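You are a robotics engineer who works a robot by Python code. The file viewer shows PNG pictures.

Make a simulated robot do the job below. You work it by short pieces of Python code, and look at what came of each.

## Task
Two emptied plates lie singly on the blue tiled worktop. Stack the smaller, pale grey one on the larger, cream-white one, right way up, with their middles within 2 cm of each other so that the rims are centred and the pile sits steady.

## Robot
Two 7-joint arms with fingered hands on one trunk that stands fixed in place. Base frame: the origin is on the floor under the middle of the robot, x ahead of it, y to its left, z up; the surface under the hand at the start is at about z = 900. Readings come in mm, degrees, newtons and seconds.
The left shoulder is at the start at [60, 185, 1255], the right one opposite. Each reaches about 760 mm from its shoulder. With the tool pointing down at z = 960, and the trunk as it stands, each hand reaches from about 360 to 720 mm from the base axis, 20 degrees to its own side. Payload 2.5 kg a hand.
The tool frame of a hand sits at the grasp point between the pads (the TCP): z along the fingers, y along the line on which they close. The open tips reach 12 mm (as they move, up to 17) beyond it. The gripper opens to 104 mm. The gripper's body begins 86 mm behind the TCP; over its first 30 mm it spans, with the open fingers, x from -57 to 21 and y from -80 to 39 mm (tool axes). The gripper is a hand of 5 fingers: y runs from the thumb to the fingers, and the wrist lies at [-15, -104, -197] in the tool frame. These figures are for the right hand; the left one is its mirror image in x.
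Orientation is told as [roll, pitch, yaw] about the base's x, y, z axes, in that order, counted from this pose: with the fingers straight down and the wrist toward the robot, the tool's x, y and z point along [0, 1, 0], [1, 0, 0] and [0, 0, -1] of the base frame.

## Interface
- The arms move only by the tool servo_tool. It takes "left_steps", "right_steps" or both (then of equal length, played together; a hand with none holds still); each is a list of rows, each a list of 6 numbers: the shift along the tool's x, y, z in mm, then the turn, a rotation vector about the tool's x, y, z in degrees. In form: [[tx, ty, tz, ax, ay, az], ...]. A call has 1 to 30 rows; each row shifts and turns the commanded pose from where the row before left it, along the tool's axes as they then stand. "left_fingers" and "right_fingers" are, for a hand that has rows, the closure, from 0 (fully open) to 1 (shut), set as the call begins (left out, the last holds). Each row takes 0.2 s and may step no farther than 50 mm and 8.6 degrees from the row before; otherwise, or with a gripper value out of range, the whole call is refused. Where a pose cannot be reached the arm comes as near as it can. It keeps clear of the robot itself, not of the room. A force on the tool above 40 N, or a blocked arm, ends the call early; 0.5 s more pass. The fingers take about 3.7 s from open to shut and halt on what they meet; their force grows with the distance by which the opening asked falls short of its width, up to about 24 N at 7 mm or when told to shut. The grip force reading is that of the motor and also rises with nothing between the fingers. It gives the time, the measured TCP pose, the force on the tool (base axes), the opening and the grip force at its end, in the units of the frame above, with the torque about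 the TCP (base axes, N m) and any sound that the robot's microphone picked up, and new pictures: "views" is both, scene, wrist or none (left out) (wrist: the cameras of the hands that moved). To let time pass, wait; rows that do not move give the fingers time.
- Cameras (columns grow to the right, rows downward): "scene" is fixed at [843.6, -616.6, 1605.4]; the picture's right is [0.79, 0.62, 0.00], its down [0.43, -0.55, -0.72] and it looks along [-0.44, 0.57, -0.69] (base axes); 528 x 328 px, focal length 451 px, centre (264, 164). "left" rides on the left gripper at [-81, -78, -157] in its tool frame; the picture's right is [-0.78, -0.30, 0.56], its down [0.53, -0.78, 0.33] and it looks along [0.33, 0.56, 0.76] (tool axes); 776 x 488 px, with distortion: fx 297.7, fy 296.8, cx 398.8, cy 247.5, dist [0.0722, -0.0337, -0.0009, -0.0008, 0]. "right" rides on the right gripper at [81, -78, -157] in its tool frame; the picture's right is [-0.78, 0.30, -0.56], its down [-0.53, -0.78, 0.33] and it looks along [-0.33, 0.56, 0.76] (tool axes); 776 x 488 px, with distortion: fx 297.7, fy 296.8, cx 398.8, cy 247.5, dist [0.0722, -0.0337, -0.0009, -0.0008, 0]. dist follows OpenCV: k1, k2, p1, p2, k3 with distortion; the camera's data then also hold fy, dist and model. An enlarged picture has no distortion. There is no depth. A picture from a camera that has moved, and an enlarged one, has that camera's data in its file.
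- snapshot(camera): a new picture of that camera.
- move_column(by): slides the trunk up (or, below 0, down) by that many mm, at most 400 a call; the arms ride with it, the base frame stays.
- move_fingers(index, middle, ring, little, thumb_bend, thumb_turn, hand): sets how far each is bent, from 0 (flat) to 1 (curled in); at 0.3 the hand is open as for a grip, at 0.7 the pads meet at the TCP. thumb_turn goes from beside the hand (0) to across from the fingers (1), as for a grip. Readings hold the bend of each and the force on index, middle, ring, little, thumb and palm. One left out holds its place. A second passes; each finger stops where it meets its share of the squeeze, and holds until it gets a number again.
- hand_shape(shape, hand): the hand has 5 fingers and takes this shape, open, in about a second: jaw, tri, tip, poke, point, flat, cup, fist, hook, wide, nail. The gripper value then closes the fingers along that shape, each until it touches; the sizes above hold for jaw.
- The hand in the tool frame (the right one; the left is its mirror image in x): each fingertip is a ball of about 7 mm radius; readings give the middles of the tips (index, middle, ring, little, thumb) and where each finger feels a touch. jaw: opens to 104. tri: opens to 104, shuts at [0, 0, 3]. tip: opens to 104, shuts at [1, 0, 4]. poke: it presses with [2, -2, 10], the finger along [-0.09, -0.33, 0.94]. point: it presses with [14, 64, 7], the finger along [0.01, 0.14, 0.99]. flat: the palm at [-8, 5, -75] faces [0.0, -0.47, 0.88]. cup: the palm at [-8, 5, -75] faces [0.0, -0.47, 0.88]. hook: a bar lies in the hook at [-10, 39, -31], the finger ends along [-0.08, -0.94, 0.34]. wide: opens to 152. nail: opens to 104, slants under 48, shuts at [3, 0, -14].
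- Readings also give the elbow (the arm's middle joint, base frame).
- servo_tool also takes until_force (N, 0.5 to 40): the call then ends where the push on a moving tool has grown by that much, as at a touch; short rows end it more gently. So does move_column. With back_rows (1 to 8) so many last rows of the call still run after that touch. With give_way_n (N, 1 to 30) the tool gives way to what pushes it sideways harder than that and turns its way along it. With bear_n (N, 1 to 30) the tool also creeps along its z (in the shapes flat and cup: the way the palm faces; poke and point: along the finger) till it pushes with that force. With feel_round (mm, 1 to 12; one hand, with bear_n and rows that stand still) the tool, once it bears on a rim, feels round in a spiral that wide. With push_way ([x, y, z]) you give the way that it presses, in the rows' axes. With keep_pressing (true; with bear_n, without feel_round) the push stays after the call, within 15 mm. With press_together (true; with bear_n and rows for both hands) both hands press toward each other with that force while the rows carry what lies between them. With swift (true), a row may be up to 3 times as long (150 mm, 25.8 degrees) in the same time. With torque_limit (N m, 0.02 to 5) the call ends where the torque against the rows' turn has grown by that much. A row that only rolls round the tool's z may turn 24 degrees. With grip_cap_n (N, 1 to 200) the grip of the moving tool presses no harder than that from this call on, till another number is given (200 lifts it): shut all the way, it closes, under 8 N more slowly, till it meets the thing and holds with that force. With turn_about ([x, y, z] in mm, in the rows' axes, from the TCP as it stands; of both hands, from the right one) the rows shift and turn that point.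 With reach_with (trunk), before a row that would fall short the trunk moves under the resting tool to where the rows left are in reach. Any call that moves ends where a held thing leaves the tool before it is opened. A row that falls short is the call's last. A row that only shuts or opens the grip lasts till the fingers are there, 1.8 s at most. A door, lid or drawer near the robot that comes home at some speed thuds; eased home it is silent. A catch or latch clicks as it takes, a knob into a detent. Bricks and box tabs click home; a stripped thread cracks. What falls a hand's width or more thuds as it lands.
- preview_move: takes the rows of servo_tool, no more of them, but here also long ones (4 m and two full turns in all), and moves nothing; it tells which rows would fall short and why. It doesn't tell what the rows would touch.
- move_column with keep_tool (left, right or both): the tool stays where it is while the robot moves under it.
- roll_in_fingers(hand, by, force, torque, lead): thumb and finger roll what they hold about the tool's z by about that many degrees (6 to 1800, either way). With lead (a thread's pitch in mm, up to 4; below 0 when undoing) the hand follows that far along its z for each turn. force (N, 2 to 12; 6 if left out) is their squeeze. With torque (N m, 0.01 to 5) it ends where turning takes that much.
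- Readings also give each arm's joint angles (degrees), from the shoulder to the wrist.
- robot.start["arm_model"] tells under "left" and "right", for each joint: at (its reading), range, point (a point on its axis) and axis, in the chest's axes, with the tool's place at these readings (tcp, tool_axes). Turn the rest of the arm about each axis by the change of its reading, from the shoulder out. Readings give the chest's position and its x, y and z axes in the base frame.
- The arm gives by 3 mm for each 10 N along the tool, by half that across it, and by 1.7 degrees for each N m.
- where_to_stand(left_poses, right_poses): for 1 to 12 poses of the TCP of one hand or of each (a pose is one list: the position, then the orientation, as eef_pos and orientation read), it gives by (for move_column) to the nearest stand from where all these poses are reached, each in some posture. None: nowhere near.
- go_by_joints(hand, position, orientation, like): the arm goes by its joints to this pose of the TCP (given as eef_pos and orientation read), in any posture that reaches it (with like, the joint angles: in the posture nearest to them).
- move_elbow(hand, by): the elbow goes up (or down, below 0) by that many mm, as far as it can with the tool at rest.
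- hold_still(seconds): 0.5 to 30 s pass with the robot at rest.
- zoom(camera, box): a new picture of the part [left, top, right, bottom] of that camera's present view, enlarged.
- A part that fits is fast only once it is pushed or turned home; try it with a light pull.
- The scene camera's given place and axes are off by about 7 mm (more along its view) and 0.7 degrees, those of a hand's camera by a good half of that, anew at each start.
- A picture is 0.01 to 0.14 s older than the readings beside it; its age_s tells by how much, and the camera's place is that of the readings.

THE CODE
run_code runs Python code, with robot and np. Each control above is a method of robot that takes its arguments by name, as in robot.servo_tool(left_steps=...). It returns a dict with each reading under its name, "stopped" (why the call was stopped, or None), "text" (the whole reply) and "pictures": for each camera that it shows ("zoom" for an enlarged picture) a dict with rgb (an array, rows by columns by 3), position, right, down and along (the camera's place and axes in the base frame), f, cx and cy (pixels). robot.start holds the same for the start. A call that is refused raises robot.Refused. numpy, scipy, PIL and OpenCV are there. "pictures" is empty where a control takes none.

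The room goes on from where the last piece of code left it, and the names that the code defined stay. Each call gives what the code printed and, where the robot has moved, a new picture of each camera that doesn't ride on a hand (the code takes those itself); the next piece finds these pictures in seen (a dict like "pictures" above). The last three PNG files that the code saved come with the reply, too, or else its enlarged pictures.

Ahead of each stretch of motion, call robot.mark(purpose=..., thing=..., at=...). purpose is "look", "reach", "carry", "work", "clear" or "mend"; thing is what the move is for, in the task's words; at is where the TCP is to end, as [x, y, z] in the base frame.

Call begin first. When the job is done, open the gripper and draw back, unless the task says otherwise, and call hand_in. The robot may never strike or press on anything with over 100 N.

Request:
begin()

```text
The code runs in /workdir/runs/start0.
time_s: 0.0
left_eef_pos: [531.4, -1.7, 1189.0]
left_orientation: [0.0, 0.1, -0.1]
left_force: [-0.3, -0.3, -0.5]
left_torque: [0.0, -0.01, -0.02]
left_opening: 103.7
left_finger_force: 0.1
left_shape: jaw
left_bend: [0.3, 0.3, 0.3, 0.3, 0.3, 0.97]
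left_finger forces: [0.1, 0.0, 0.1, 0.1, 0.0, 0.0]
left_fingertips: [[-5.7, 58.0, 3.4], [11.7, 58.8, 3.9], [28.5, 59.3, 0.0], [43.3, 57.0, -18.9], [-0.5, -58.6, 2.4]]
left_joint angles: [73.9, -3.5, -33.9, 82.0, 18.8, -114.2, 37.9]
left_elbow: [324.7, 157.1, 1193.7]
right_eef_pos: [324.5, -301.0, 1126.3]
right_orientation: [-0.1, 0.0, 0.0]
right_force: [0.8, 0.1, -0.4]
right_torque: [0.0, -0.01, 0.02]
right_opening: 103.3
right_finger_force: 0.0
right_shape: jaw
right_bend: [0.3, 0.3, 0.3, 0.3, 0.3, 0.97]
right_finger forces: [0.0, 0.0, 0.0, 0.1, 0.0, 0.0]
right_fingertips: [[6.5, 57.6, 3.7], [-11.3, 59.2, 3.5], [-28.3, 59.2, 0.8], [-42.6, 56.7, -18.8], [0.0, -58.8, 1.8]]
right_joint angles: [-15.0, 68.7, 47.0, 140.3, 76.5, -95.6, 33.3]
right_elbow: [50.4, -441.2, 1169.2]
trunk travel left (down, up): [-650.0, 290.0]
chest position: [0.3, 0.0, 1254.9]
chest axes: [[1.0, 0.0, 0.0], [0.0, 1.0, 0.0], [0.0, 0.0, 1.0]]
at 0 s; pictures: scene
```

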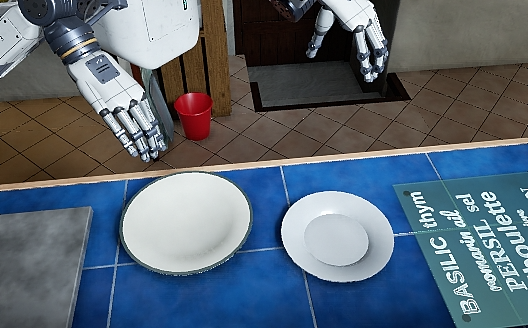

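```python
from PIL import Image
import json
print({k:(v if k not in('pictures','text') else '..') for k,v in robot.start.items()})
p=robot.start['pictures']['scene']; print({k:v for k,v in p.items() if k!='rgb'})
z1=robot.zoom(camera='scene',box=[270,175,410,295])
z2=robot.zoom(camera='scene',box=[105,155,265,290])
L=robot.snapshot(camera='left');R=robot.snapshot(camera='right')
for n,z in (('z1',z1),('z2',z2)):
    p=z['pictures']['zoom'];print({k:v for k,v in p.items() if k!='rgb'},p['rgb'].shape);Image.fromarray(p['rgb']).save(n+'.png')
Image.fromarray(np.vstack([L['pictures']['left']['rgb'],R['pictures']['right']['rgb']])).save('w.png')
print({k:v for k,v in L['pictures']['left'].items() if k!='rgb'})
```

```text
{'stopped': None, 'text': '..', 'time_s': 0.0, 'left_eef_pos': [531.4, -1.7, 1189.0], 'left_orientation': [0.0, 0.1, -0.1], 'left_force': [-0.3, -0.3, -0.5], 'left_torque': [0.0, -0.01, -0.02], 'left_opening': 103.7, 'left_finger_force': 0.1, 'left_shape': 'jaw', 'left_bend': [0.3, 0.3, 0.3, 0.3, 0.3, 0.97], 'left_finger forces': [0.1, 0.0, 0.1, 0.1, 0.0, 0.0], 'left_fingertips': [[-5.7, 58.0, 3.4], [11.7, 58.8, 3.9], [28.5, 59.3, 0.0], [43.3, 57.0, -18.9], [-0.5, -58.6, 2.4]], 'left_joint angles': [73.9, -3.5, -33.9, 82.0, 18.8, -114.2, 37.9], 'left_elbow': [324.7, 157.1, 1193.7], 'right_eef_pos': [324.5, -301.0, 1126.3], 'right_orientation': [-0.1, 0.0, 0.0], 'right_force': [0.8, 0.1, -0.4], 'right_torque': [0.0, -0.01, 0.02], 'right_opening': 103.3, 'right_finger_force': 0.0, 'right_shape': 'jaw', 'right_bend': [0.3, 0.3, 0.3, 0.3, 0.3, 0.97], 'right_finger forces': [0.0, 0.0, 0.0, 0.1, 0.0, 0.0], 'right_fingertips': [[6.5, 57.6, 3.7], [-11.3, 59.2, 3.5], [-28.3, 59.2, 0.8], [-42.6, 56.7, -18.8], [0.0, -58.8, 1.8]], 'right_joint angles': [-15.0, 68.7, 47.0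, 140.3, 76.5, -95.6, 33.3], 'right_elbow': [50.4, -441.2, 1169.2], 'trunk travel left (down, up)': [-650.0, 290.0], 'chest position': [0.3, 0.0, 1254.9], 'chest axes': [[1.0, 0.0, 0.0], [0.0, 1.0, 0.0], [0.0, 0.0, 1.0]], 'pictures': '..', 'arm_model': {'left': {'at': [73.88, -3.48, -33.92, 82.0, 18.84, -114.15, 37.86], 'range': [[-66.0, 170.0], [-23.0, 147.0], [-147.0, 147.0], [2.0, 144.0], [-164.0, 164.0], [-115.0, 115.0], [-172.0, 172.0]], 'point': [[60.0, 126.2, 0.0], [60.0, 185.0, 0.0], [137.7, 180.1, -22.4], [322.9, 157.5, -58.7], [368.7, 111.2, -3.2], [426.9, 12.2, 131.2], [460.0, 12.2, 87.3]], 'axis': [[0.0, -1.0, 0.0], [0.2776, 0.0, 0.9607], [-0.9589, 0.0606, 0.2771], [-0.2032, -0.8283, -0.5221], [-0.3294, 0.56, -0.7602], [-0.4901, -0.7896, -0.3693], [-0.6017, -0.0002, 0.7987]], 'slides': [False, False, False, False, False, False, False], 'tcp': [531.4, -2.7, -66.0], 'tool_axes': [[-0.0002, 1.0, 0.0], [1.0, 0.0002, -0.0002], [-0.0002, 0.0, -1.0]]}, 'right': {'at': [-14.98, 68.68, 47.05, 140.25, 76.46, -95.6, 33.28], 'range': [[-66.0, 170.0], [-23.0, 147.0], [-147.0, 147.0], [2.0, 144.0], [-164.0, 164.0], [-115.0, 115.0], [-172.0, 172.0]], 'point': [[60.0, -126.2, 0.0], [60.0, -185.0, 0.0], [52.4, -260.5, -28.5], [51.3, -441.9, -85.2], [113.3, -412.4, -34.1], [220.4, -315.9, 68.2], [253.5, -315.9, 24.2]], 'axis': [[0.0, -1.0, 0.0], [-0.966, 0.0, 0.2584], [-0.094, -0.9315, -0.3513], [-0.543, -0.2478, 0.8024], [0.6058, 0.5461, 0.5786], [0.4383, -0.836, 0.3301], [0.6017, 0.0, -0.7987]], 'slides': [False, False, False, False, False, False, False], 'tcp': [324.9, -300.9, -129.1], 'tool_axes': [[-0.0001, 1.0, 0.0], [1.0, 0.0001, -0.0002], [-0.0002, 0.0, -1.0]]}}}
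{'position': array([ 843.6, -616.6, 1605.4]), 'right': array([0.7885, 0.6151, 0.    ]), 'down': array([ 0.4256, -0.5456, -0.722 ]), 'along': array([-0.4441,  0.5693, -0.6919]), 'f': 450.6, 'cx': 264.0, 'cy': 164.0, 'age_s': 0.022}
{'position': array([ 843.6, -616.6, 1605.4]), 'right': array([0.7885, 0.6151, 0.    ]), 'down': array([ 0.4256, -0.5456, -0.722 ]), 'along': array([-0.4441,  0.5693, -0.6919]), 'f': 1231.6, 'cx': 56.3, 'cy': -30.1, 'age_s': 0.022} (328, 528, 3)
{'position': array([ 843.6, -616.6, 1605.4]), 'right': array([0.7885, 0.6151, 0.    ]), 'down': array([ 0.4256, -0.5456, -0.722 ]), 'along': array([-0.4441,  0.5693, -0.6919]), 'f': 1094.8, 'cx': 455.9, 'cy': 21.9, 'age_s': 0.022} (328, 528, 3)
{'position': array([ 452.8,  -84.3, 1346.2]), 'right': array([-0.2962, -0.7755, -0.5576]), 'down': array([-0.7766,  0.5353, -0.332 ]), 'along': array([ 0.556 ,  0.3348, -0.7608]), 'f': 297.7, 'cx': 398.8, 'cy': 247.5, 'fy': 296.8, 'dist': array([ 0.0722, -0.0337, -0.0009, -0.0008,  0.    ]), 'model': 'radial', 'age_s': 0.038}
at 0 s; pictures: z1.png, z2.png, w.png
```

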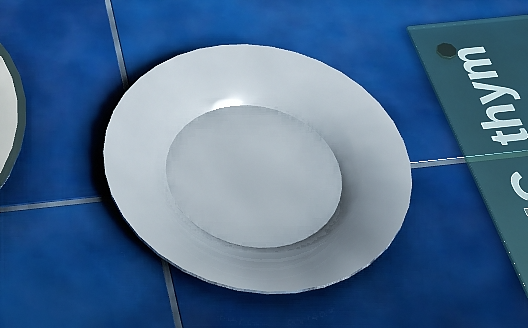

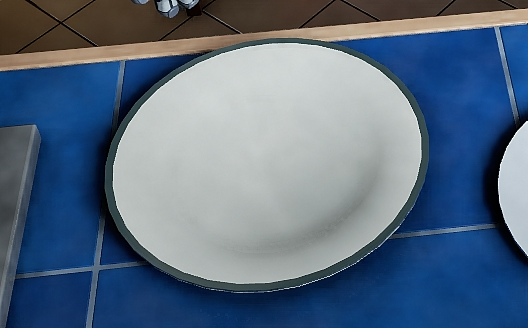

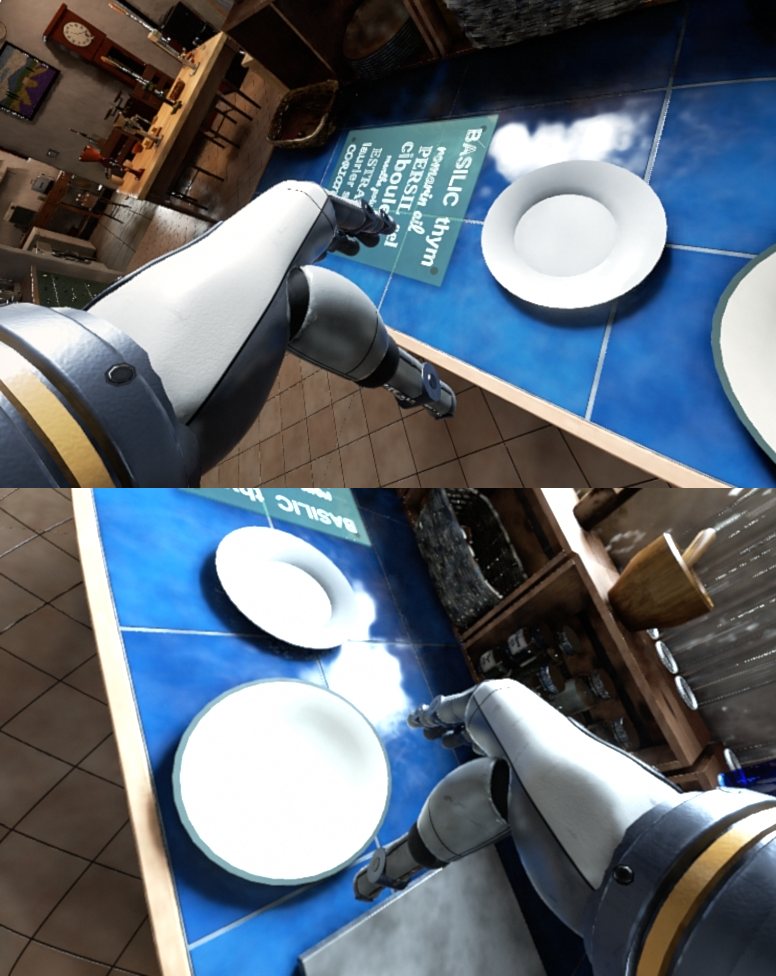

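```python
zl=robot.zoom(camera='left',box=[460,140,690,330])['pictures']['zoom']
zr=robot.zoom(camera='right',box=[190,20,390,180])['pictures']['zoom']
zr2=robot.zoom(camera='right',box=[150,170,420,420])['pictures']['zoom']
zs=z1['pictures']['zoom'];zs2=z2['pictures']['zoom']
for n,p in (('zl',zl),('zr',zr),('zr2',zr2)):
    print({k:v for k,v in p.items() if k!='rgb'},p['rgb'].shape);Image.fromarray(p['rgb']).save(n+'.png')
```

```text
{'position': array([ 452.8,  -84.3, 1346.2]), 'right': array([-0.2962, -0.7755, -0.5576]), 'down': array([-0.7766,  0.5353, -0.332 ]), 'along': array([ 0.556 ,  0.3348, -0.7608]), 'f': 768.9, 'cx': -53.4, 'cy': 275.2, 'age_s': 0.038} (487, 776, 3)
{'position': array([ 245.3, -219.9, 1283.4]), 'right': array([ 0.2954, -0.776 ,  0.5574]), 'down': array([-0.7772, -0.5344, -0.332 ]), 'along': array([ 0.5555, -0.3351, -0.761 ]), 'f': 932.8, 'cx': 718.6, 'cy': 692.8, 'age_s': 0.044} (487, 776, 3)
{'position': array([ 245.3, -219.9, 1283.4]), 'right': array([ 0.2954, -0.776 ,  0.5574]), 'down': array([-0.7772, -0.5344, -0.332 ]), 'along': array([ 0.5555, -0.3351, -0.761 ]), 'f': 587.1, 'cx': 604.0, 'cy': 152.2, 'age_s': 0.044} (487, 776, 3)
at 0 s; pictures: zl.png, zr.png, zr2.png
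```

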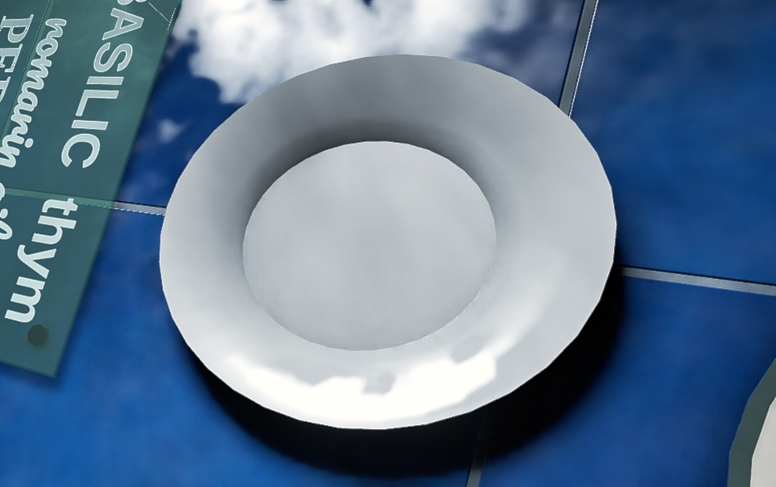

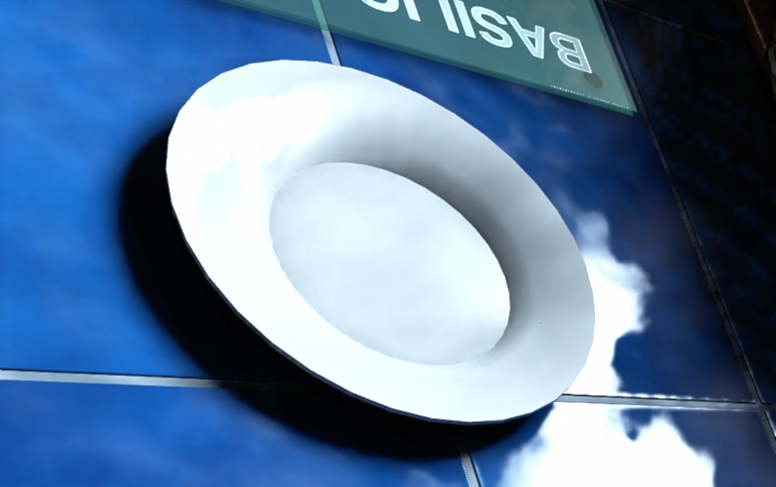

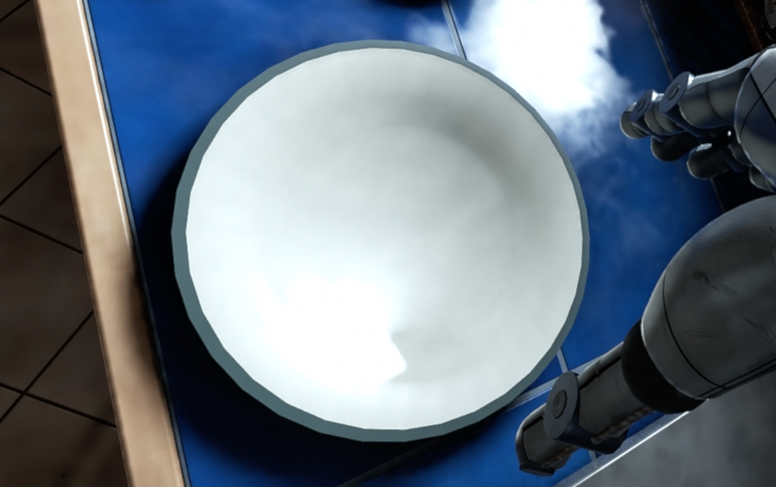

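```python
from scipy.optimize import least_squares
def ray(p,u,v):
    d=p['along']+p['right']*(u-p['cx'])/p['f']+p['down']*(v-p['cy'])/p.get('fy',p['f'])
    return d/np.linalg.norm(d)
def onz(p,u,v,z):
    d=ray(p,u,v);return p['position']+d*(z-p['position'][2])/d[2]
def proj(p,X):
    d=np.asarray(X,float)-p['position'];z=d@p['along']
    return np.stack([p['cx']+p['f']*(d@p['right'])/z,p['cy']+p.get('fy',p['f'])*(d@p['down'])/z],-1)
def tri(obs):
    A=np.zeros((3,3));b=np.zeros(3)
    for p,u,v in obs:
        d=ray(p,u,v);M=np.eye(3)-np.outer(d,d);A+=M;b+=M@p['position']
    X=np.linalg.solve(A,b)
    return X,[np.round(np.linalg.norm(np.cross(X-p['position'],ray(p,u,v))),1) for p,u,v in obs]
def circ(p,pts,z):
    P=np.array([onz(p,u,v,z)[:2] for u,v in pts])
    r=least_squares(lambda c:np.linalg.norm(P-c[:2],axis=1)-c[2],[*P.mean(0),80])
    return np.round(r.x,1),np.round(np.std(r.fun),2)
gs=[(104,160),(112,118),(140,77),(190,51),(245,44),(300,54),(350,79),(390,119),(411,170),(406,215),(380,255),(335,282),(275,292),(215,282),(165,257),(125,215)]
gl=[(160,250),(172,196),(221,127),(300,74),(400,54),(470,63),(540,94),(590,145),(616,220),(605,277),(566,345),(500,396),(440,422),(370,429),(290,417),(225,380),(178,322)]
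gr=[(167,165),(175,121),(198,90),(235,68),(280,60),(340,66),(420,95),(500,149),(560,216),(590,285),(593,340),(572,385),(530,413),(470,422),(400,408),(320,373),(240,312),(187,239)]
il=[(243,245),(260,200),(310,157),(375,141),(440,155),(483,195),(496,238),(480,287),(430,332),(360,350),(300,337),(257,295)]
ir=[(270,210),(290,176),(335,162),(400,176),(460,211),(500,265),(510,305),(495,345),(440,365),(380,350),(310,297),(278,250)]
is_=[(166,165),(185,125),(240,105),(300,120),(335,158),(342,185),(325,225),(265,247),(210,234),(175,200)]
bs=[(105,185),(118,130),(160,82),(220,50),(290,38),(355,51),(405,89),(428,140),(420,195),(380,245),(320,277),(250,291),(185,282),(130,245)]
br=[(172,240),(186,165),(235,96),(305,52),(380,40),(460,57),(530,104),(575,170),(590,240),(575,315),(525,390),(455,431),(380,442),(300,425),(230,375),(187,305)]
for z in (900,910,920,930,940):
    print(z,'rim',circ(zs,gs,z),circ(zl,gl,z),circ(zr,gr,z))
    print(z,'inner',circ(zs,is_,z),circ(zl,il,z),circ(zr,ir,z))
    print(z,'big',circ(zs2,bs,z),circ(zr2,br,z))
print(tri([(zs,447,51),(zl,38,335)]),tri([(zs,408,27),(zl,55,377)]))
print(tri([(zs2,97,267),(zr2,566,377)]))
```

```text
900 rim (array([ 622.3, -100.6,  109. ]), np.float64(0.6)) (array([ 644.4, -130.8,  110.8]), np.float64(0.65)) (array([ 653.4, -130.2,  108.6]), np.float64(0.6))
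900 inner (array([ 627.8, -113.7,   61.8]), np.float64(0.31)) (array([ 637. , -128.9,   61.7]), np.float64(0.42)) (array([ 636. , -134.7,   60. ]), np.float64(0.9))
900 big (array([ 364.4, -254.1,  132.8]), np.float64(0.85)) (array([ 392.8, -280.8,  134.1]), np.float64(0.47))
910 rim (array([ 625.5, -107.9,  107.5]), np.float64(0.6)) (array([ 640.1, -129.7,  108.3]), np.float64(0.63)) (array([ 642.7, -132.5,  105.7]), np.float64(0.58))
910 inner (array([ 630.8, -120.9,   60.9]), np.float64(0.3)) (array([ 632.9, -127.9,   60.3]), np.float64(0.41)) (array([ 625.8, -137. ,   58.4]), np.float64(0.87))
910 big (array([ 371.2, -259.2,  130.9]), np.float64(0.83)) (array([ 389. , -279.2,  130.6]), np.float64(0.46))
920 rim (array([ 628.6, -115.2,  105.9]), np.float64(0.59)) (array([ 635.8, -128.7,  105.8]), np.float64(0.62)) (array([ 632.1, -134.8,  102.9]), np.float64(0.57))
920 inner (array([ 633.9, -128. ,   60.1]), np.float64(0.3)) (array([ 628.7, -126.9,   58.9]), np.float64(0.4)) (array([ 615.6, -139.2,   56.8]), np.float64(0.85))
920 big (array([ 378. , -264.4,  129. ]), np.float64(0.82)) (array([ 385.1, -277.6,  127.1]), np.float64(0.45))
930 rim (array([ 631.7, -122.6,  104.4]), np.float64(0.58)) (array([ 631.5, -127.7,  103.3]), np.float64(0.6)) (array([ 621.4, -137.2,  100.1]), np.float64(0.55))
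930 inner (array([ 636.9, -135.1,   59.2]), np.float64(0.29)) (array([ 624.6, -125.9,   57.5]), np.float64(0.39)) (array([ 605.4, -141.4,   55.3]), np.float64(0.83))
930 big (array([ 384.8, -269.5,  127.1]), np.float64(0.81)) (array([ 381.3, -276. ,  123.6]), np.float64(0.44))
940 rim (array([ 634.9, -129.9,  102.8]), np.float64(0.57)) (array([ 627.2, -126.6,  100.8]), np.float64(0.59)) (array([ 610.8, -139.5,   97.2]), np.float64(0.54))
940 inner (array([ 640. , -142.3,   58.3]), np.float64(0.29)) (array([ 620.5, -124.9,   56.2]), np.float64(0.38)) (array([ 595.2, -143.6,   53.7]), np.float64(0.8))
940 big (array([ 391.6, -274.6,  125.2]), np.float64(0.8)) (array([ 377.4, -274.4,  120.1]), np.float64(0.43))
(array([687.60876608,  61.35721612, 914.64023593]), [np.float64(2.2), np.float64(2.2)]) (array([653.91685672,  61.2029864 , 919.09163795]), [np.float64(2.7), np.float64(2.7)])
(array([ 344.18639272, -417.31028988,  906.40396055]), [np.float64(2.6), np.float64(2.6)])
at 0 s; pictures: none, as the robot has not moved
```

```python
sc=robot.start['pictures']['scene']
for uv in [(0,190),(264,166),(528,144),(0,185),(528,139),(90,208),(72,327),(393,185),(528,172),(0,328),(528,328)]:
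    print(uv,np.round(onz(sc,*uv,900)))
fl=robot.zoom(camera='left',box=[0,0,776,488])['pictures']['zoom']
fr=robot.zoom(camera='right',box=[0,0,776,488])['pictures']['zoom']
h1=robot.zoom(camera='scene',box=[40,20,200,170])['pictures']['zoom']
h2=robot.zoom(camera='scene',box=[270,0,410,90])['pictures']['zoom']
Image.fromarray(fl['rgb']).save('fl.png');Image.fromarray(fr['rgb']).save('fr.png')
Image.fromarray(np.vstack([h1['rgb'],h2['rgb']])).resize((1056,1312),Image.LANCZOS).save('h.png')
for p in (fl,fr):print(p['f'],p['cx'],p['cy'],p['rgb'].shape)
```

```text
(0, 190) [  -4. -446.  900.]
(264, 166) [395. -41. 900.]
(528, 144) [843. 403. 900.]
(0, 185) [ -18. -438.  900.]
(528, 139) [837. 422. 900.]
(90, 208) [ 189. -359.  900.]
(72, 327) [ 380. -535.  900.]
(393, 185) [651.  83. 900.]
(528, 172) [869. 304. 900.]
(0, 328) [ 289. -609.  900.]
(528, 328) [971. -76. 900.]
280.0 404.7 246.6 (487, 776, 3)
280.0 404.7 246.6 (487, 776, 3)
at 0 s; pictures: fl.png, fr.png, h.png
```

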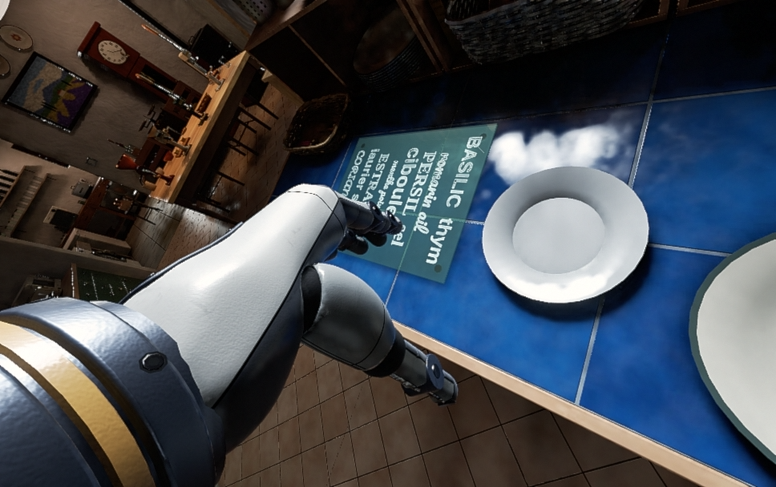

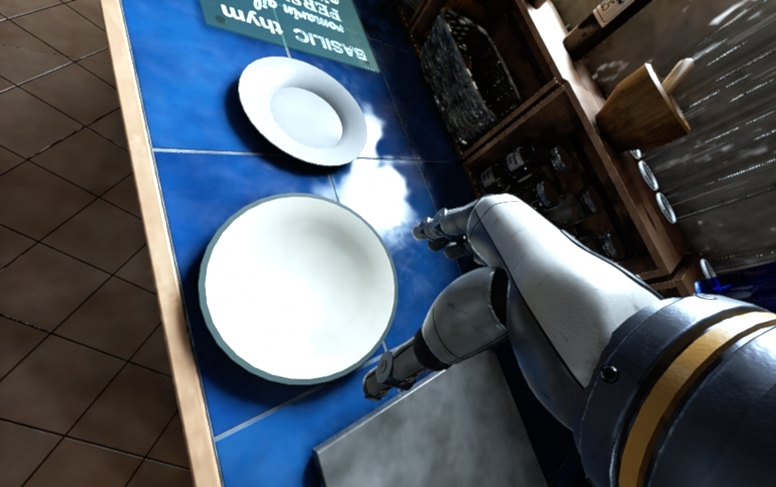

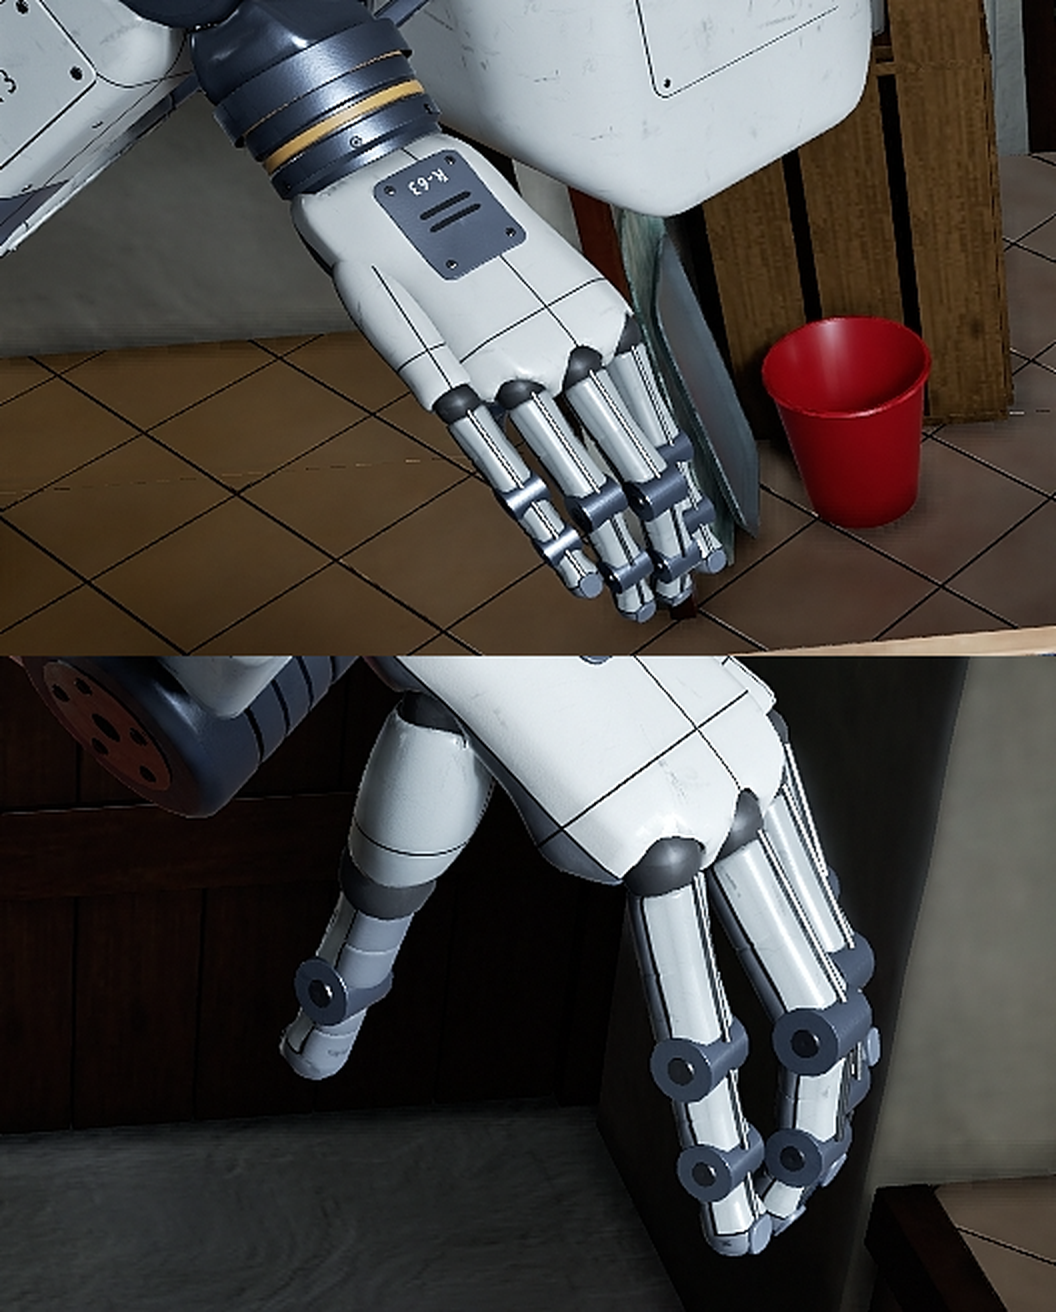

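```python
import cv2
from scipy.spatial.transform import Rotation as Rot
from scipy.ndimage import map_coordinates, gaussian_filter
def refine(p,pts,w=4,n=90,thr=6):
    (cx,cy),(a,b),ang=cv2.fitEllipse(np.array(pts,np.float32))
    t=np.linspace(0,2*np.pi,n,endpoint=False);c,s=np.cos(np.radians(ang)),np.sin(np.radians(ang))
    M=np.array([[c,-s],[s,c]])
    P=(M@np.stack([a/2*np.cos(t),b/2*np.sin(t)])).T+[cx,cy]
    N=(M@np.stack([b*np.cos(t),a*np.sin(t)])).T;N/=np.linalg.norm(N,axis=1)[:,None]
    return edge(p,P,N,w,thr)
def edge(p,P,N,w=4,thr=6):
    g=gaussian_filter(p['rgb'][...,0].astype(float),0.7);out=[]
    ss=np.arange(-w,w+.01,0.25)
    for q,nn in zip(P,N):
        if not(w<q[0]<g.shape[1]-w-1 and w<q[1]<g.shape[0]-w-1):continue
        v=map_coordinates(g,[q[1]+ss*nn[1],q[0]+ss*nn[0]],order=1);d=np.abs(np.gradient(v,ss));i=d.argmax()
        if d[i]>thr and 1<i<len(ss)-2:
            m=(abs(ss-ss[i])<1.3);out.append(q+nn*(ss[m]*d[m]).sum()/d[m].sum())
    return np.array(out)
E={'gs':refine(zs,gs),'gl':refine(zl,gl),'gr':refine(zr,gr),'is':refine(zs,is_,thr=4),'il':refine(zl,il,thr=3),'ir':refine(zr,ir,thr=3)}
# big plate: inner border of the green band
bsi=[(113,185),(125,132),(165,86),(222,55),(290,43),(352,55),(400,91),(421,140),(413,193),(375,240),(318,271),(250,284),(187,273),(137,240)]
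bri=[(186,240),(198,170),(243,103),(310,61),(380,48),(458,64),(525,109),(569,172),(583,240),(568,310),(518,382),(452,419),(380,429),(305,412),(240,365),(200,300)]
E['bs']=refine(zs2,bsi,w=5,thr=25);E['br']=refine(zr2,bri,w=5,thr=25)
zl2=robot.zoom(camera='left',box=[560,220,776,488])['pictures']['zoom']
Image.fromarray(zl2['rgb']).save('zl2.png')
zr3=robot.zoom(camera='right',box=[90,100,450,230])['pictures']['zoom']
Image.fromarray(zr3['rgb']).save('zr3.png')
zs3=robot.zoom(camera='scene',box=[220,140,460,328])['pictures']['zoom']
Image.fromarray(zs3['rgb']).resize((1056,656),Image.LANCZOS).save('zs3.png')
for k,p,z in (('gs',zs,926),('gl',zl,926),('gr',zr,926),('is',zs,908),('il',zl,908),('ir',zr,908),('bs',zs2,926),('br',zr2,926)):print(k,len(E[k]),circ(p,E[k],z))
```

```text
gs 90 (array([ 630.3, -120. ,  105.6]), np.float64(0.6))
gl 87 (array([ 633.6, -127.7,  104.9]), np.float64(0.15))
gr 90 (array([ 625.8, -136. ,  101.4]), np.float64(0.3))
is 83 (array([ 630. , -119.5,   61.1]), np.float64(0.18))
il 86 (array([ 633.7, -127.9,   60.9]), np.float64(0.1))
ir 70 (array([ 626.5, -136.2,   59.1]), np.float64(0.25))
bs 90 (array([ 381.1, -266.9,  122.1]), np.float64(0.29))
br 90 (array([ 382.6, -275.9,  119. ]), np.float64(0.22))
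at 0 s; pictures: zl2.png, zr3.png, zs3.png
```

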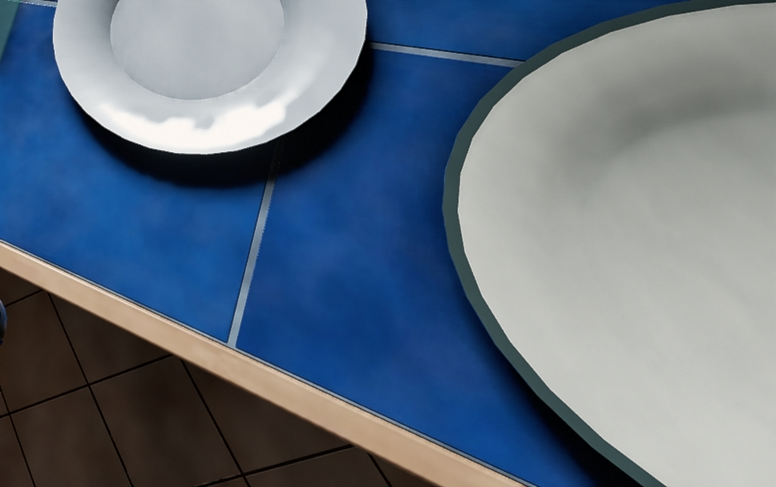

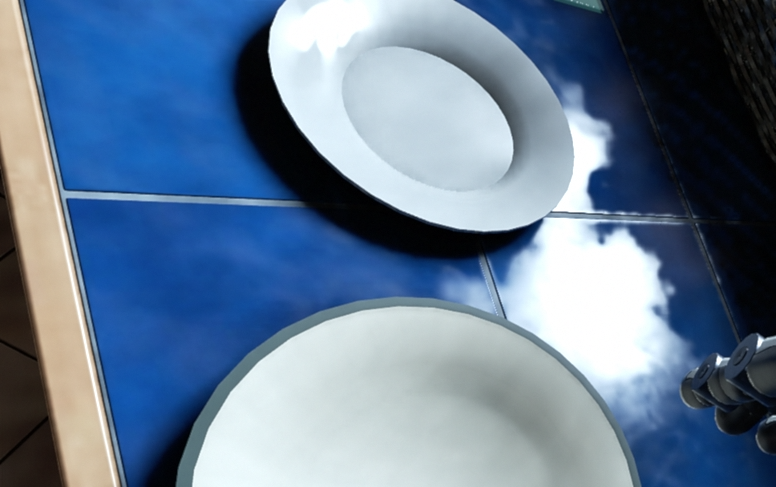

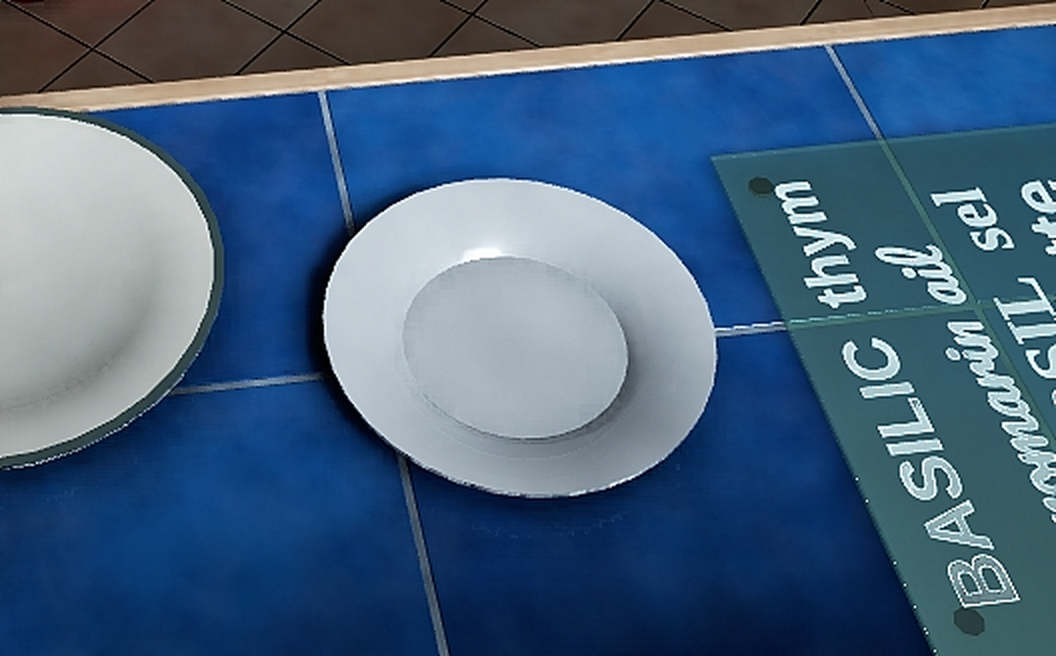

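```python
def ridge(p,a,b,n=12,w=7):
    a=np.array(a,float);b=np.array(b,float);d=(b-a)/np.linalg.norm(b-a);nn=np.array([-d[1],d[0]])
    g=p['rgb'][...,0].astype(float);ss=np.arange(-w,w+.01,.25);out=[]
    for t in np.linspace(0,1,n):
        q=a+(b-a)*t
        v=np.mean([map_coordinates(g,[q[1]+k*d[1]+ss*nn[1],q[0]+k*d[0]+ss*nn[0]],order=1) for k in(-1,0,1)],0)
        v=np.clip(v-(v.max()+v.min())/2,0,None);out.append(q+nn*(ss*v).sum()/v.sum())
    return np.array(out)
def polyedge(p,pts,w=4):
    pts=np.array(pts,float);P=[];N=[]
    for a,b in zip(pts[:-1],pts[1:]):
        d=(b-a)/np.linalg.norm(b-a)
        for t in (0,.33,.66):P.append(a+(b-a)*t);N.append([-d[1],d[0]])
    return edge(p,np.array(P),np.array(N),w,20)
E['bl']=polyedge(zl2,[(740,6),(680,17),(620,35),(570,55),(525,78),(490,108),(470,142),(459,180),(459,220),(468,260),(484,300),(510,340),(545,380),(590,425),(650,474)],6)
lines={'A':[('s',zs3,ridge(zs3,(162,50),(174,108),w=4)),('s',zs3,ridge(zs3,(204,245),(220,322),w=4)),('l',zl2,ridge(zl2,(268,195),(234,338))),('r',zr3,ridge(zr3,(72,195),(285,203))),('l',zl,ridge(zl,(590,5),(567,100),w=10))],
 'B':[('s',zs3,ridge(zs3,(95,195),(150,190),w=4)),('s',zs3,ridge(zs3,(362,165),(390,163),w=4)),('l',zl2,ridge(zl2,(385,47),(510,62))),('l',zl,ridge(zl,(115,205),(158,210),w=8)),('r',zr3,ridge(zr3,(486,265),(499,310))),('s',zs2,ridge(zs2,(25,274),(125,264),w=4))],
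 'C':[('s',zs2,ridge(zs2,(121,68),(116,115),w=4)),('s',zs2,ridge(zs2,(100,240),(92,320),w=4)),('r',fr,ridge(fr,(222,435),(290,402),w=4))],
 'D':[('s',zs3,polyedge(zs3,[(60,53),(150,46),(260,37),(400,24),(520,13)])),('l',zl2,polyedge(zl2,[(10,246),(120,297),(230,348),(380,418),(510,478)])),('r',zr3,polyedge(zr3,[(19,10),(40,100),(62,200),(88,330),(116,470)])),('r',zr2,polyedge(zr2,[(82,10),(110,140),(160,380),(180,475)],5))]}
circs={'g':[('s',zs,E['gs'][E['gs'][:,1]<190]),('l',zl,E['gl']),('r',zr,E['gr'])],'i':[('s',zs,E['is']),('l',zl,E['il']),('r',zr,E['ir'])],'b':[('s',zs2,E['bs']),('l',zl2,E['bl']),('r',zr2,E['br'])]}
def corr(p,e):
    # e in camera frame: 3 shift, 3 rot(deg)
    M=np.stack([p['right'],p['down'],p['along']],1);M2=M@Rot.from_rotvec(np.radians(e[3:])).as_matrix()
    q=dict(p);q['position']=p['position']+M@e[:3];q['right'],q['down'],q['along']=M2.T;return q
def onzs(p,uv,z):
    uv=np.asarray(uv,float)
    d=p['along']+np.outer((uv[:,0]-p['cx'])/p['f'],p['right'])+np.outer((uv[:,1]-p['cy'])/p['f'],p['down'])
    return p['position']+d*((z-p['position'][2])/d[:,2])[:,None]
def res(x,zsig=20):
    e={'s':x[0:6],'l':x[6:12],'r':x[12:18]};r=[]
    r+=list(e['s']/[5,5,8,.5,.5,.5])+list(e['l']/[2.5,2.5,4,.25,.25,.25])+list(e['r']/[2.5,2.5,4,.25,.25,.25])
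    zt=x[18];r.append((zt-900)/zsig)
    for j,k in enumerate('gib'):
        c=x[19+4*j:23+4*j]
        for cam,p,uv in circs[k]:
            P=onzs(corr(p,e[cam]),uv,c[2]);r+=list((np.linalg.norm(P[:,:2]-c[:2],axis=1)-c[3])/0.7)
    for j,k in enumerate('ABCD'):
        a,d=x[31+2*j:33+2*j]
        for cam,p,uv in lines[k]:
            P=onzs(corr(p,e[cam]),uv,zt+(x[39] if k=='D' else 0));r+=list((P[:,0]*np.cos(a)+P[:,1]*np.sin(a)-d)/0.7)
    r.append(x[39]/1.5)
    return np.array(r)
x0=np.r_[np.zeros(18),900,631,-128,926,104,631,-128,908,60,382,-272,926,120,.78,300,-.78,560,.78,-50,-.78,310,0]
s=least_squares(res,x0,loss='soft_l1',f_scale=1.5)
np.set_printoptions(suppress=True,precision=2,linewidth=160)
sd=np.sqrt(np.diag(np.linalg.inv(s.jac.T@s.jac)))
print(s.x[:18].reshape(3,6));print(s.x[18],sd[18]);print(s.x[19:31].reshape(3,4));print(sd[19:31].reshape(3,4));print(s.x[31:],np.std(s.fun))
BA=s.x.copy()
```

```text
[[-5.99  1.31  6.   -0.26  0.35  0.42]
 [ 1.26  0.09  3.7  -0.07  0.15 -0.03]
 [ 0.6  -2.16 -5.37  0.49 -0.21 -0.04]]
905.8584538478026 4.623967712767266
[[ 631.86 -127.75  927.58  103.42]
 [ 632.08 -127.94  909.72   60.15]
 [ 385.09 -271.15  927.68  120.3 ]]
[[3.33 2.19 4.46 1.  ]
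 [3.33 2.19 4.6  0.58]
 [2.42 2.14 4.45 1.16]]
[  0.78 287.16  -0.79 540.87   0.78 -46.67  -0.79 323.58  -1.6 ] 0.4109316546672427
at 0 s; pictures: none, as the robot has not moved
```

```python
R0=np.array([[0,1,0],[1,0,0],[0,0,-1]],float).T
def Rm(o):return Rot.from_euler('xyz',o,degrees=True).as_matrix()@R0
def eul(R):return Rot.from_matrix(R@R0.T).as_euler('xyz',degrees=True)
def pose(r,h):return np.array(r[h+'_eef_pos'],float),Rm(r[h+'_orientation'])
def rows(p0,Ra,poses):
    out=[]
    for p,Rb in poses:
        out.append([float(v) for v in np.r_[Ra.T@(np.asarray(p,float)-p0),Rot.from_matrix(Ra.T@Rb).as_rotvec(degrees=True)]]);p0,Ra=np.asarray(p,float),Rb
    return out
st=robot.start
rho=25
Lp=[([632,-20,975],Rm([-rho,0,0])),([632,-30,918],Rm([-rho,0,0])),([632,-30,960],Rm([-rho,0,0])),([510,-100,960],Rm([-rho,0,0])),([385,-173,960],Rm([-rho,0,0])),([385,-173,925],Rm([-rho,0,0]))]
Rp=[([632,-236,975],Rm([rho,0,0])),([632,-226,918],Rm([rho,0,0])),([632,-226,960],Rm([rho,0,0])),([510,-296,960],Rm([rho,0,0])),([385,-369,960],Rm([rho,0,0])),([385,-369,925],Rm([rho,0,0]))]
r=robot.preview_move(left_steps=rows(*pose(st,'left'),Lp),right_steps=rows(*pose(st,'right'),Rp));print(r['text'])
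r=robot.where_to_stand(left_poses=[list(p)+list(eul(R_)) for p,R_ in Lp],right_poses=[list(p)+list(eul(R_)) for p,R_ in Rp]);print(r['text'])
# shelves, slab, board
for n,p,e,uv in (('shelf',fr,BA[12:18],(483,197)),('shelf',fr,BA[12:18],(460,158)),('shelf',fl,BA[6:12],(440,78)),('shelf',fl,BA[6:12],(660,22)),('slab',fr,BA[12:18],(315,450)),('slab',fr,BA[12:18],(490,350)),('board',fl,BA[6:12],(444,282)),('board',fl,BA[6:12],(496,123))):
    print(n,onz(corr(p,e),*uv,906))
# finger joints of the left hand, from the scene view
pl,Rl=pose(st,'left');c=corr(h2,BA[:6])
for n,uv,x in (('MCP',(660,870),-10),('PIP',(675,1072),-16),('DIP',(702,1175),-14),('tip',(730,1235),-6),('tIP',(320,992),-9),('ttip',(305,1055),0),('tMCP',(385,890),0),('tb',(430,710),0)):
    d=Rl.T@ray(c,uv[0]/2,uv[1]/2-328);o=Rl.T@(c['position']-pl);print(n,o+d*(x-o[0])/d[0])
```

```text
every row is in reach
left fingertips at the last pose, as now bent (base frame): [[444.0, -181.0, 925.0], [445.0, -166.0, 917.0], [446.0, -149.0, 913.0], [443.0, -127.0, 924.0], [327.0, -175.0, 923.0]]
right fingertips at the last pose, as now bent (base frame): [[443.0, -362.0, 924.0], [444.0, -377.0, 916.0], [444.0, -394.0, 913.0], [442.0, -416.0, 923.0], [326.0, -368.0, 923.0]]
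by: -100.0
shelf [ 792.33 -532.92  906.  ]
shelf [ 852.32 -436.18  906.  ]
shelf [1133.59 -143.5   906.  ]
shelf [ 849.1  -433.66  906.  ]
slab [ 213.34 -369.14  906.  ]
slab [ 440.06 -624.99  906.  ]
board [659.34  60.46 906.  ]
board [ 892.69 -169.26  906.  ]
MCP [-10.    26.14 -73.86]
PIP [-16.    39.95 -32.79]
DIP [-14.    49.62  -9.26]
tip [-6.   55.52  8.37]
tIP [ -9.   -56.08 -16.16]
ttip [  0.   -64.24   7.81]
tMCP [  0.   -46.25 -41.8 ]
tb [  0.   -39.19 -87.3 ]
at 0 s; pictures: scene
```

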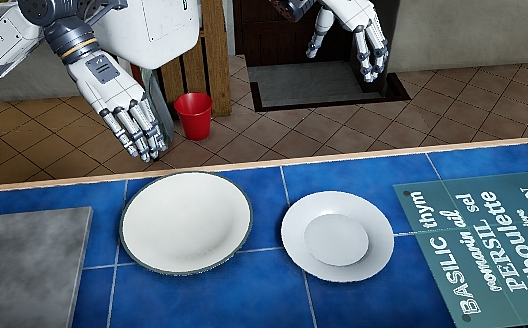

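```python
AM=st['arm_model']
def fk(h,q,chest=(0.3,0,1254.9)):
    m=AM[h];Rc=np.eye(3);t=np.zeros(3);pts=[]
    for i in range(7):
        a=np.array(m['axis'][i]);a/=np.linalg.norm(a);p=np.array(m['point'][i])
        pts.append(Rc@p+t+chest)
        Ri=Rot.from_rotvec(a*np.radians(q[i]-m['at'][i])).as_matrix()
        t=t+Rc@(p-Ri@p);Rc=Rc@Ri
    return Rc@np.array(m['tcp'])+t+chest,Rc@np.array(m['tool_axes']).T,np.array(pts)
def ik(h,p,Rt,q0,cz):
    rg=np.array(AM[h]['range'])
    def f(q):
        a,b,_=fk(h,q,(0.3,0,cz));return np.r_[a-p,200*Rot.from_matrix(b.T@Rt).as_rotvec(),0.02*(q-q0)]
    s=least_squares(f,np.clip(q0,rg[:,0]+.01,rg[:,1]-.01),bounds=rg.T);return s.x,np.linalg.norm(s.fun[:6])
for cz in (1255,1175):
  for h,PP in (('left',Lp),('right',Rp)):
    q=np.array(AM[h]['at']);p0,Ra=pose(st,h);p0=p0+[0,0,cz-1255]
    for p,Rt in PP:
        p=np.array(p,float)
        for t in np.linspace(0,1,6)[1:]:
            q,e=ik(h,p0+(p-p0)*t,Ra@Rot.from_rotvec(t*Rot.from_matrix(Ra.T@Rt).as_rotvec()).as_matrix(),q,cz)
        p0,Ra=p,Rt
        print(cz,h,p,np.round(q),round(e,1),np.round(fk(h,q,(0.3,0,cz))[2][3]))
```

```text
1255 left [632. -20. 975.] [ 53.  -2. -26.  53.  26. -60.  30.] 0.0 [ 287.  168. 1107.]
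1255 left [632. -30. 918.] [ 52.  -5. -27.  42.  26. -48.  27.] 0.0 [ 282.  155. 1103.]
1255 left [632. -30. 960.] [ 53.  -3. -27.  50.  25. -56.  30.] 0.0 [ 286.  161. 1107.]
1255 left [ 510. -100.  960.] [ 32.  -5. -36.  87.   8. -73.  48.] 0.0 [ 217.  150. 1037.]
1255 left [ 385. -173.  960.] [ 18. -11. -52. 103. -10. -83.  61.] 0.0 [ 154.  116. 1010.]
1255 left [ 385. -173.  925.] [ 16.  -9. -53.  99. -11. -76.  63.] 0.0 [ 144.  126. 1004.]
1255 right [ 632. -236.  975.] [ 54.  27. -21.  47.  59. -62.  -1.] 0.0 [ 269. -302. 1128.]
1255 right [ 632. -226.  918.] [ 52.  23. -20.  38.  60. -54.  -8.] 0.0 [ 271. -284. 1117.]
1255 right [ 632. -226.  960.] [ 53.  26. -21.  47.  58. -60.  -1.] 0.0 [ 268. -296. 1122.]
1255 right [ 510. -296.  960.] [ 22.  46.  -7.  84.  69. -65.   6.] 0.0 [ 149. -379. 1088.]
1255 right [ 385. -369.  960.] [-16.  51.  29.  98.  82. -68.  -6.] 0.0 [  31. -400. 1093.]
1255 right [ 385. -369.  925.] [-15.  48.  25.  94.  81. -65. -10.] 0.0 [  31. -391. 1081.]
1175 left [632. -20. 975.] [ 59.  -2. -24.  59.  26. -72.  32.] 0.0 [ 302.  168. 1054.]
1175 left [632. -30. 918.] [ 55.  -3. -25.  55.  24. -63.  31.] 0.0 [ 291.  161. 1035.]
1175 left [632. -30. 960.] [ 58.  -3. -25.  58.  24. -69.  33.] 0.0 [ 299.  162. 1050.]
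1175 left [ 510. -100.  960.] [ 41.  -6. -34.  93.  12. -86.  50.] 0.0 [249. 144. 985.]
1175 left [ 385. -173.  960.] [ 31. -14. -52. 108.  -3. -98.  65.] 0.0 [203. 103. 960.]
1175 left [ 385. -173.  925.] [ 27. -11. -54. 106.  -4. -92.  66.] 0.0 [190. 117. 947.]
1175 right [ 632. -236.  975.] [-66. 145.  31.  61. 164. -27.  -9.] 12.1 [ 274. -333. 1251.]
1175 right [ 632. -226.  918.] [-66. 147.  25.  71. 164. -13.  -5.] 34.4 [ 279. -325. 1252.]
1175 right [ 632. -226.  960.] [-66. 146.  29.  64. 164. -22.  -7.] 16.3 [ 277. -328. 1252.]
1175 right [ 510. -296.  960.] [-47. 122.  17.  89. 156. -21. -15.] 0.0 [ 180. -412. 1262.]
1175 right [ 385. -369.  960.] [ 10. 113. -41. 104. 159. -27. -34.] 0.0 [  60. -439. 1268.]
1175 right [ 385. -369.  925.] [  8. 107. -42. 102. 157. -24. -36.] 0.0 [  66. -447. 1245.]
at 0 s; pictures: none, as the robot has not moved
```

```python
robot.mark(purpose='reach',thing='smaller, pale grey plate',at=[632,-232,922])
r=robot.hand_shape(shape='tip',hand='right')
r=robot.hand_shape(shape='tip',hand='left');print(r['text'])
a=robot.zoom(camera='scene',box=[80,70,190,170])['pictures']['zoom']
b=robot.zoom(camera='scene',box=[280,0,410,90])['pictures']['zoom']
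Image.fromarray(np.vstack([a['rgb'],b['rgb']])).resize((1056,1312),Image.LANCZOS).save('h.png')
a2=robot.zoom(camera='left',box=[240,170,520,440])['pictures']['zoom']
b2=robot.zoom(camera='right',box=[290,170,570,440])['pictures']['zoom']
Image.fromarray(np.vstack([a2['rgb'],b2['rgb']])).save('w.png')
```

```text
time_s: 1.8
left_eef_pos: [531.3, -1.7, 1189.1]
left_orientation: [0.0, 0.1, -0.1]
left_force: [0.0, 0.5, 1.2]
left_torque: [-0.01, -0.01, -0.03]
left_opening: 103.4
left_finger_force: 0.1
left_shape: tip
left_bend: [0.31, 0.9, 0.93, 0.92, 0.3, 0.97]
left_finger forces: [0.0, 0.0, 0.1, 0.1, 0.0, 0.0]
left_fingertips: [[-0.2, 58.4, 3.4], [9.1, -3.4, -42.1], [25.6, -7.1, -51.2], [37.0, -8.1, -56.7], [-0.5, -58.6, 2.4]]
left_joint angles: [73.9, -3.5, -33.9, 82.0, 18.8, -114.2, 37.9]
left_elbow: [322.7, 157.7, 1197.2]
right_eef_pos: [324.4, -301.1, 1126.3]
right_orientation: [-0.1, 0.0, 0.0]
right_force: [0.5, 0.2, -0.2]
right_torque: [0.02, -0.01, -0.01]
right_opening: 104.0
right_finger_force: 0.1
right_shape: tip
right_bend: [0.3, 0.93, 0.95, 0.96, 0.3, 0.97]
right_finger forces: [0.0, 0.0, 0.0, 0.1, 0.0, 0.1]
right_fingertips: [[0.9, 58.3, 2.0], [-9.0, -4.0, -48.0], [-25.5, -7.0, -55.9], [-36.2, -7.9, -62.1], [0.2, -60.0, 2.2]]
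right_joint angles: [-15.0, 68.7, 47.0, 140.3, 76.5, -95.6, 33.3]
right_elbow: [50.4, -441.2, 1169.2]
trunk travel left (down, up): [-650.0, 290.0]
chest position: [0.3, 0.0, 1254.9]
chest axes: [[1.0, 0.0, 0.0], [0.0, 1.0, 0.0], [0.0, 0.0, 1.0]]
at 2 s; pictures: scene, h.png, w.png
```

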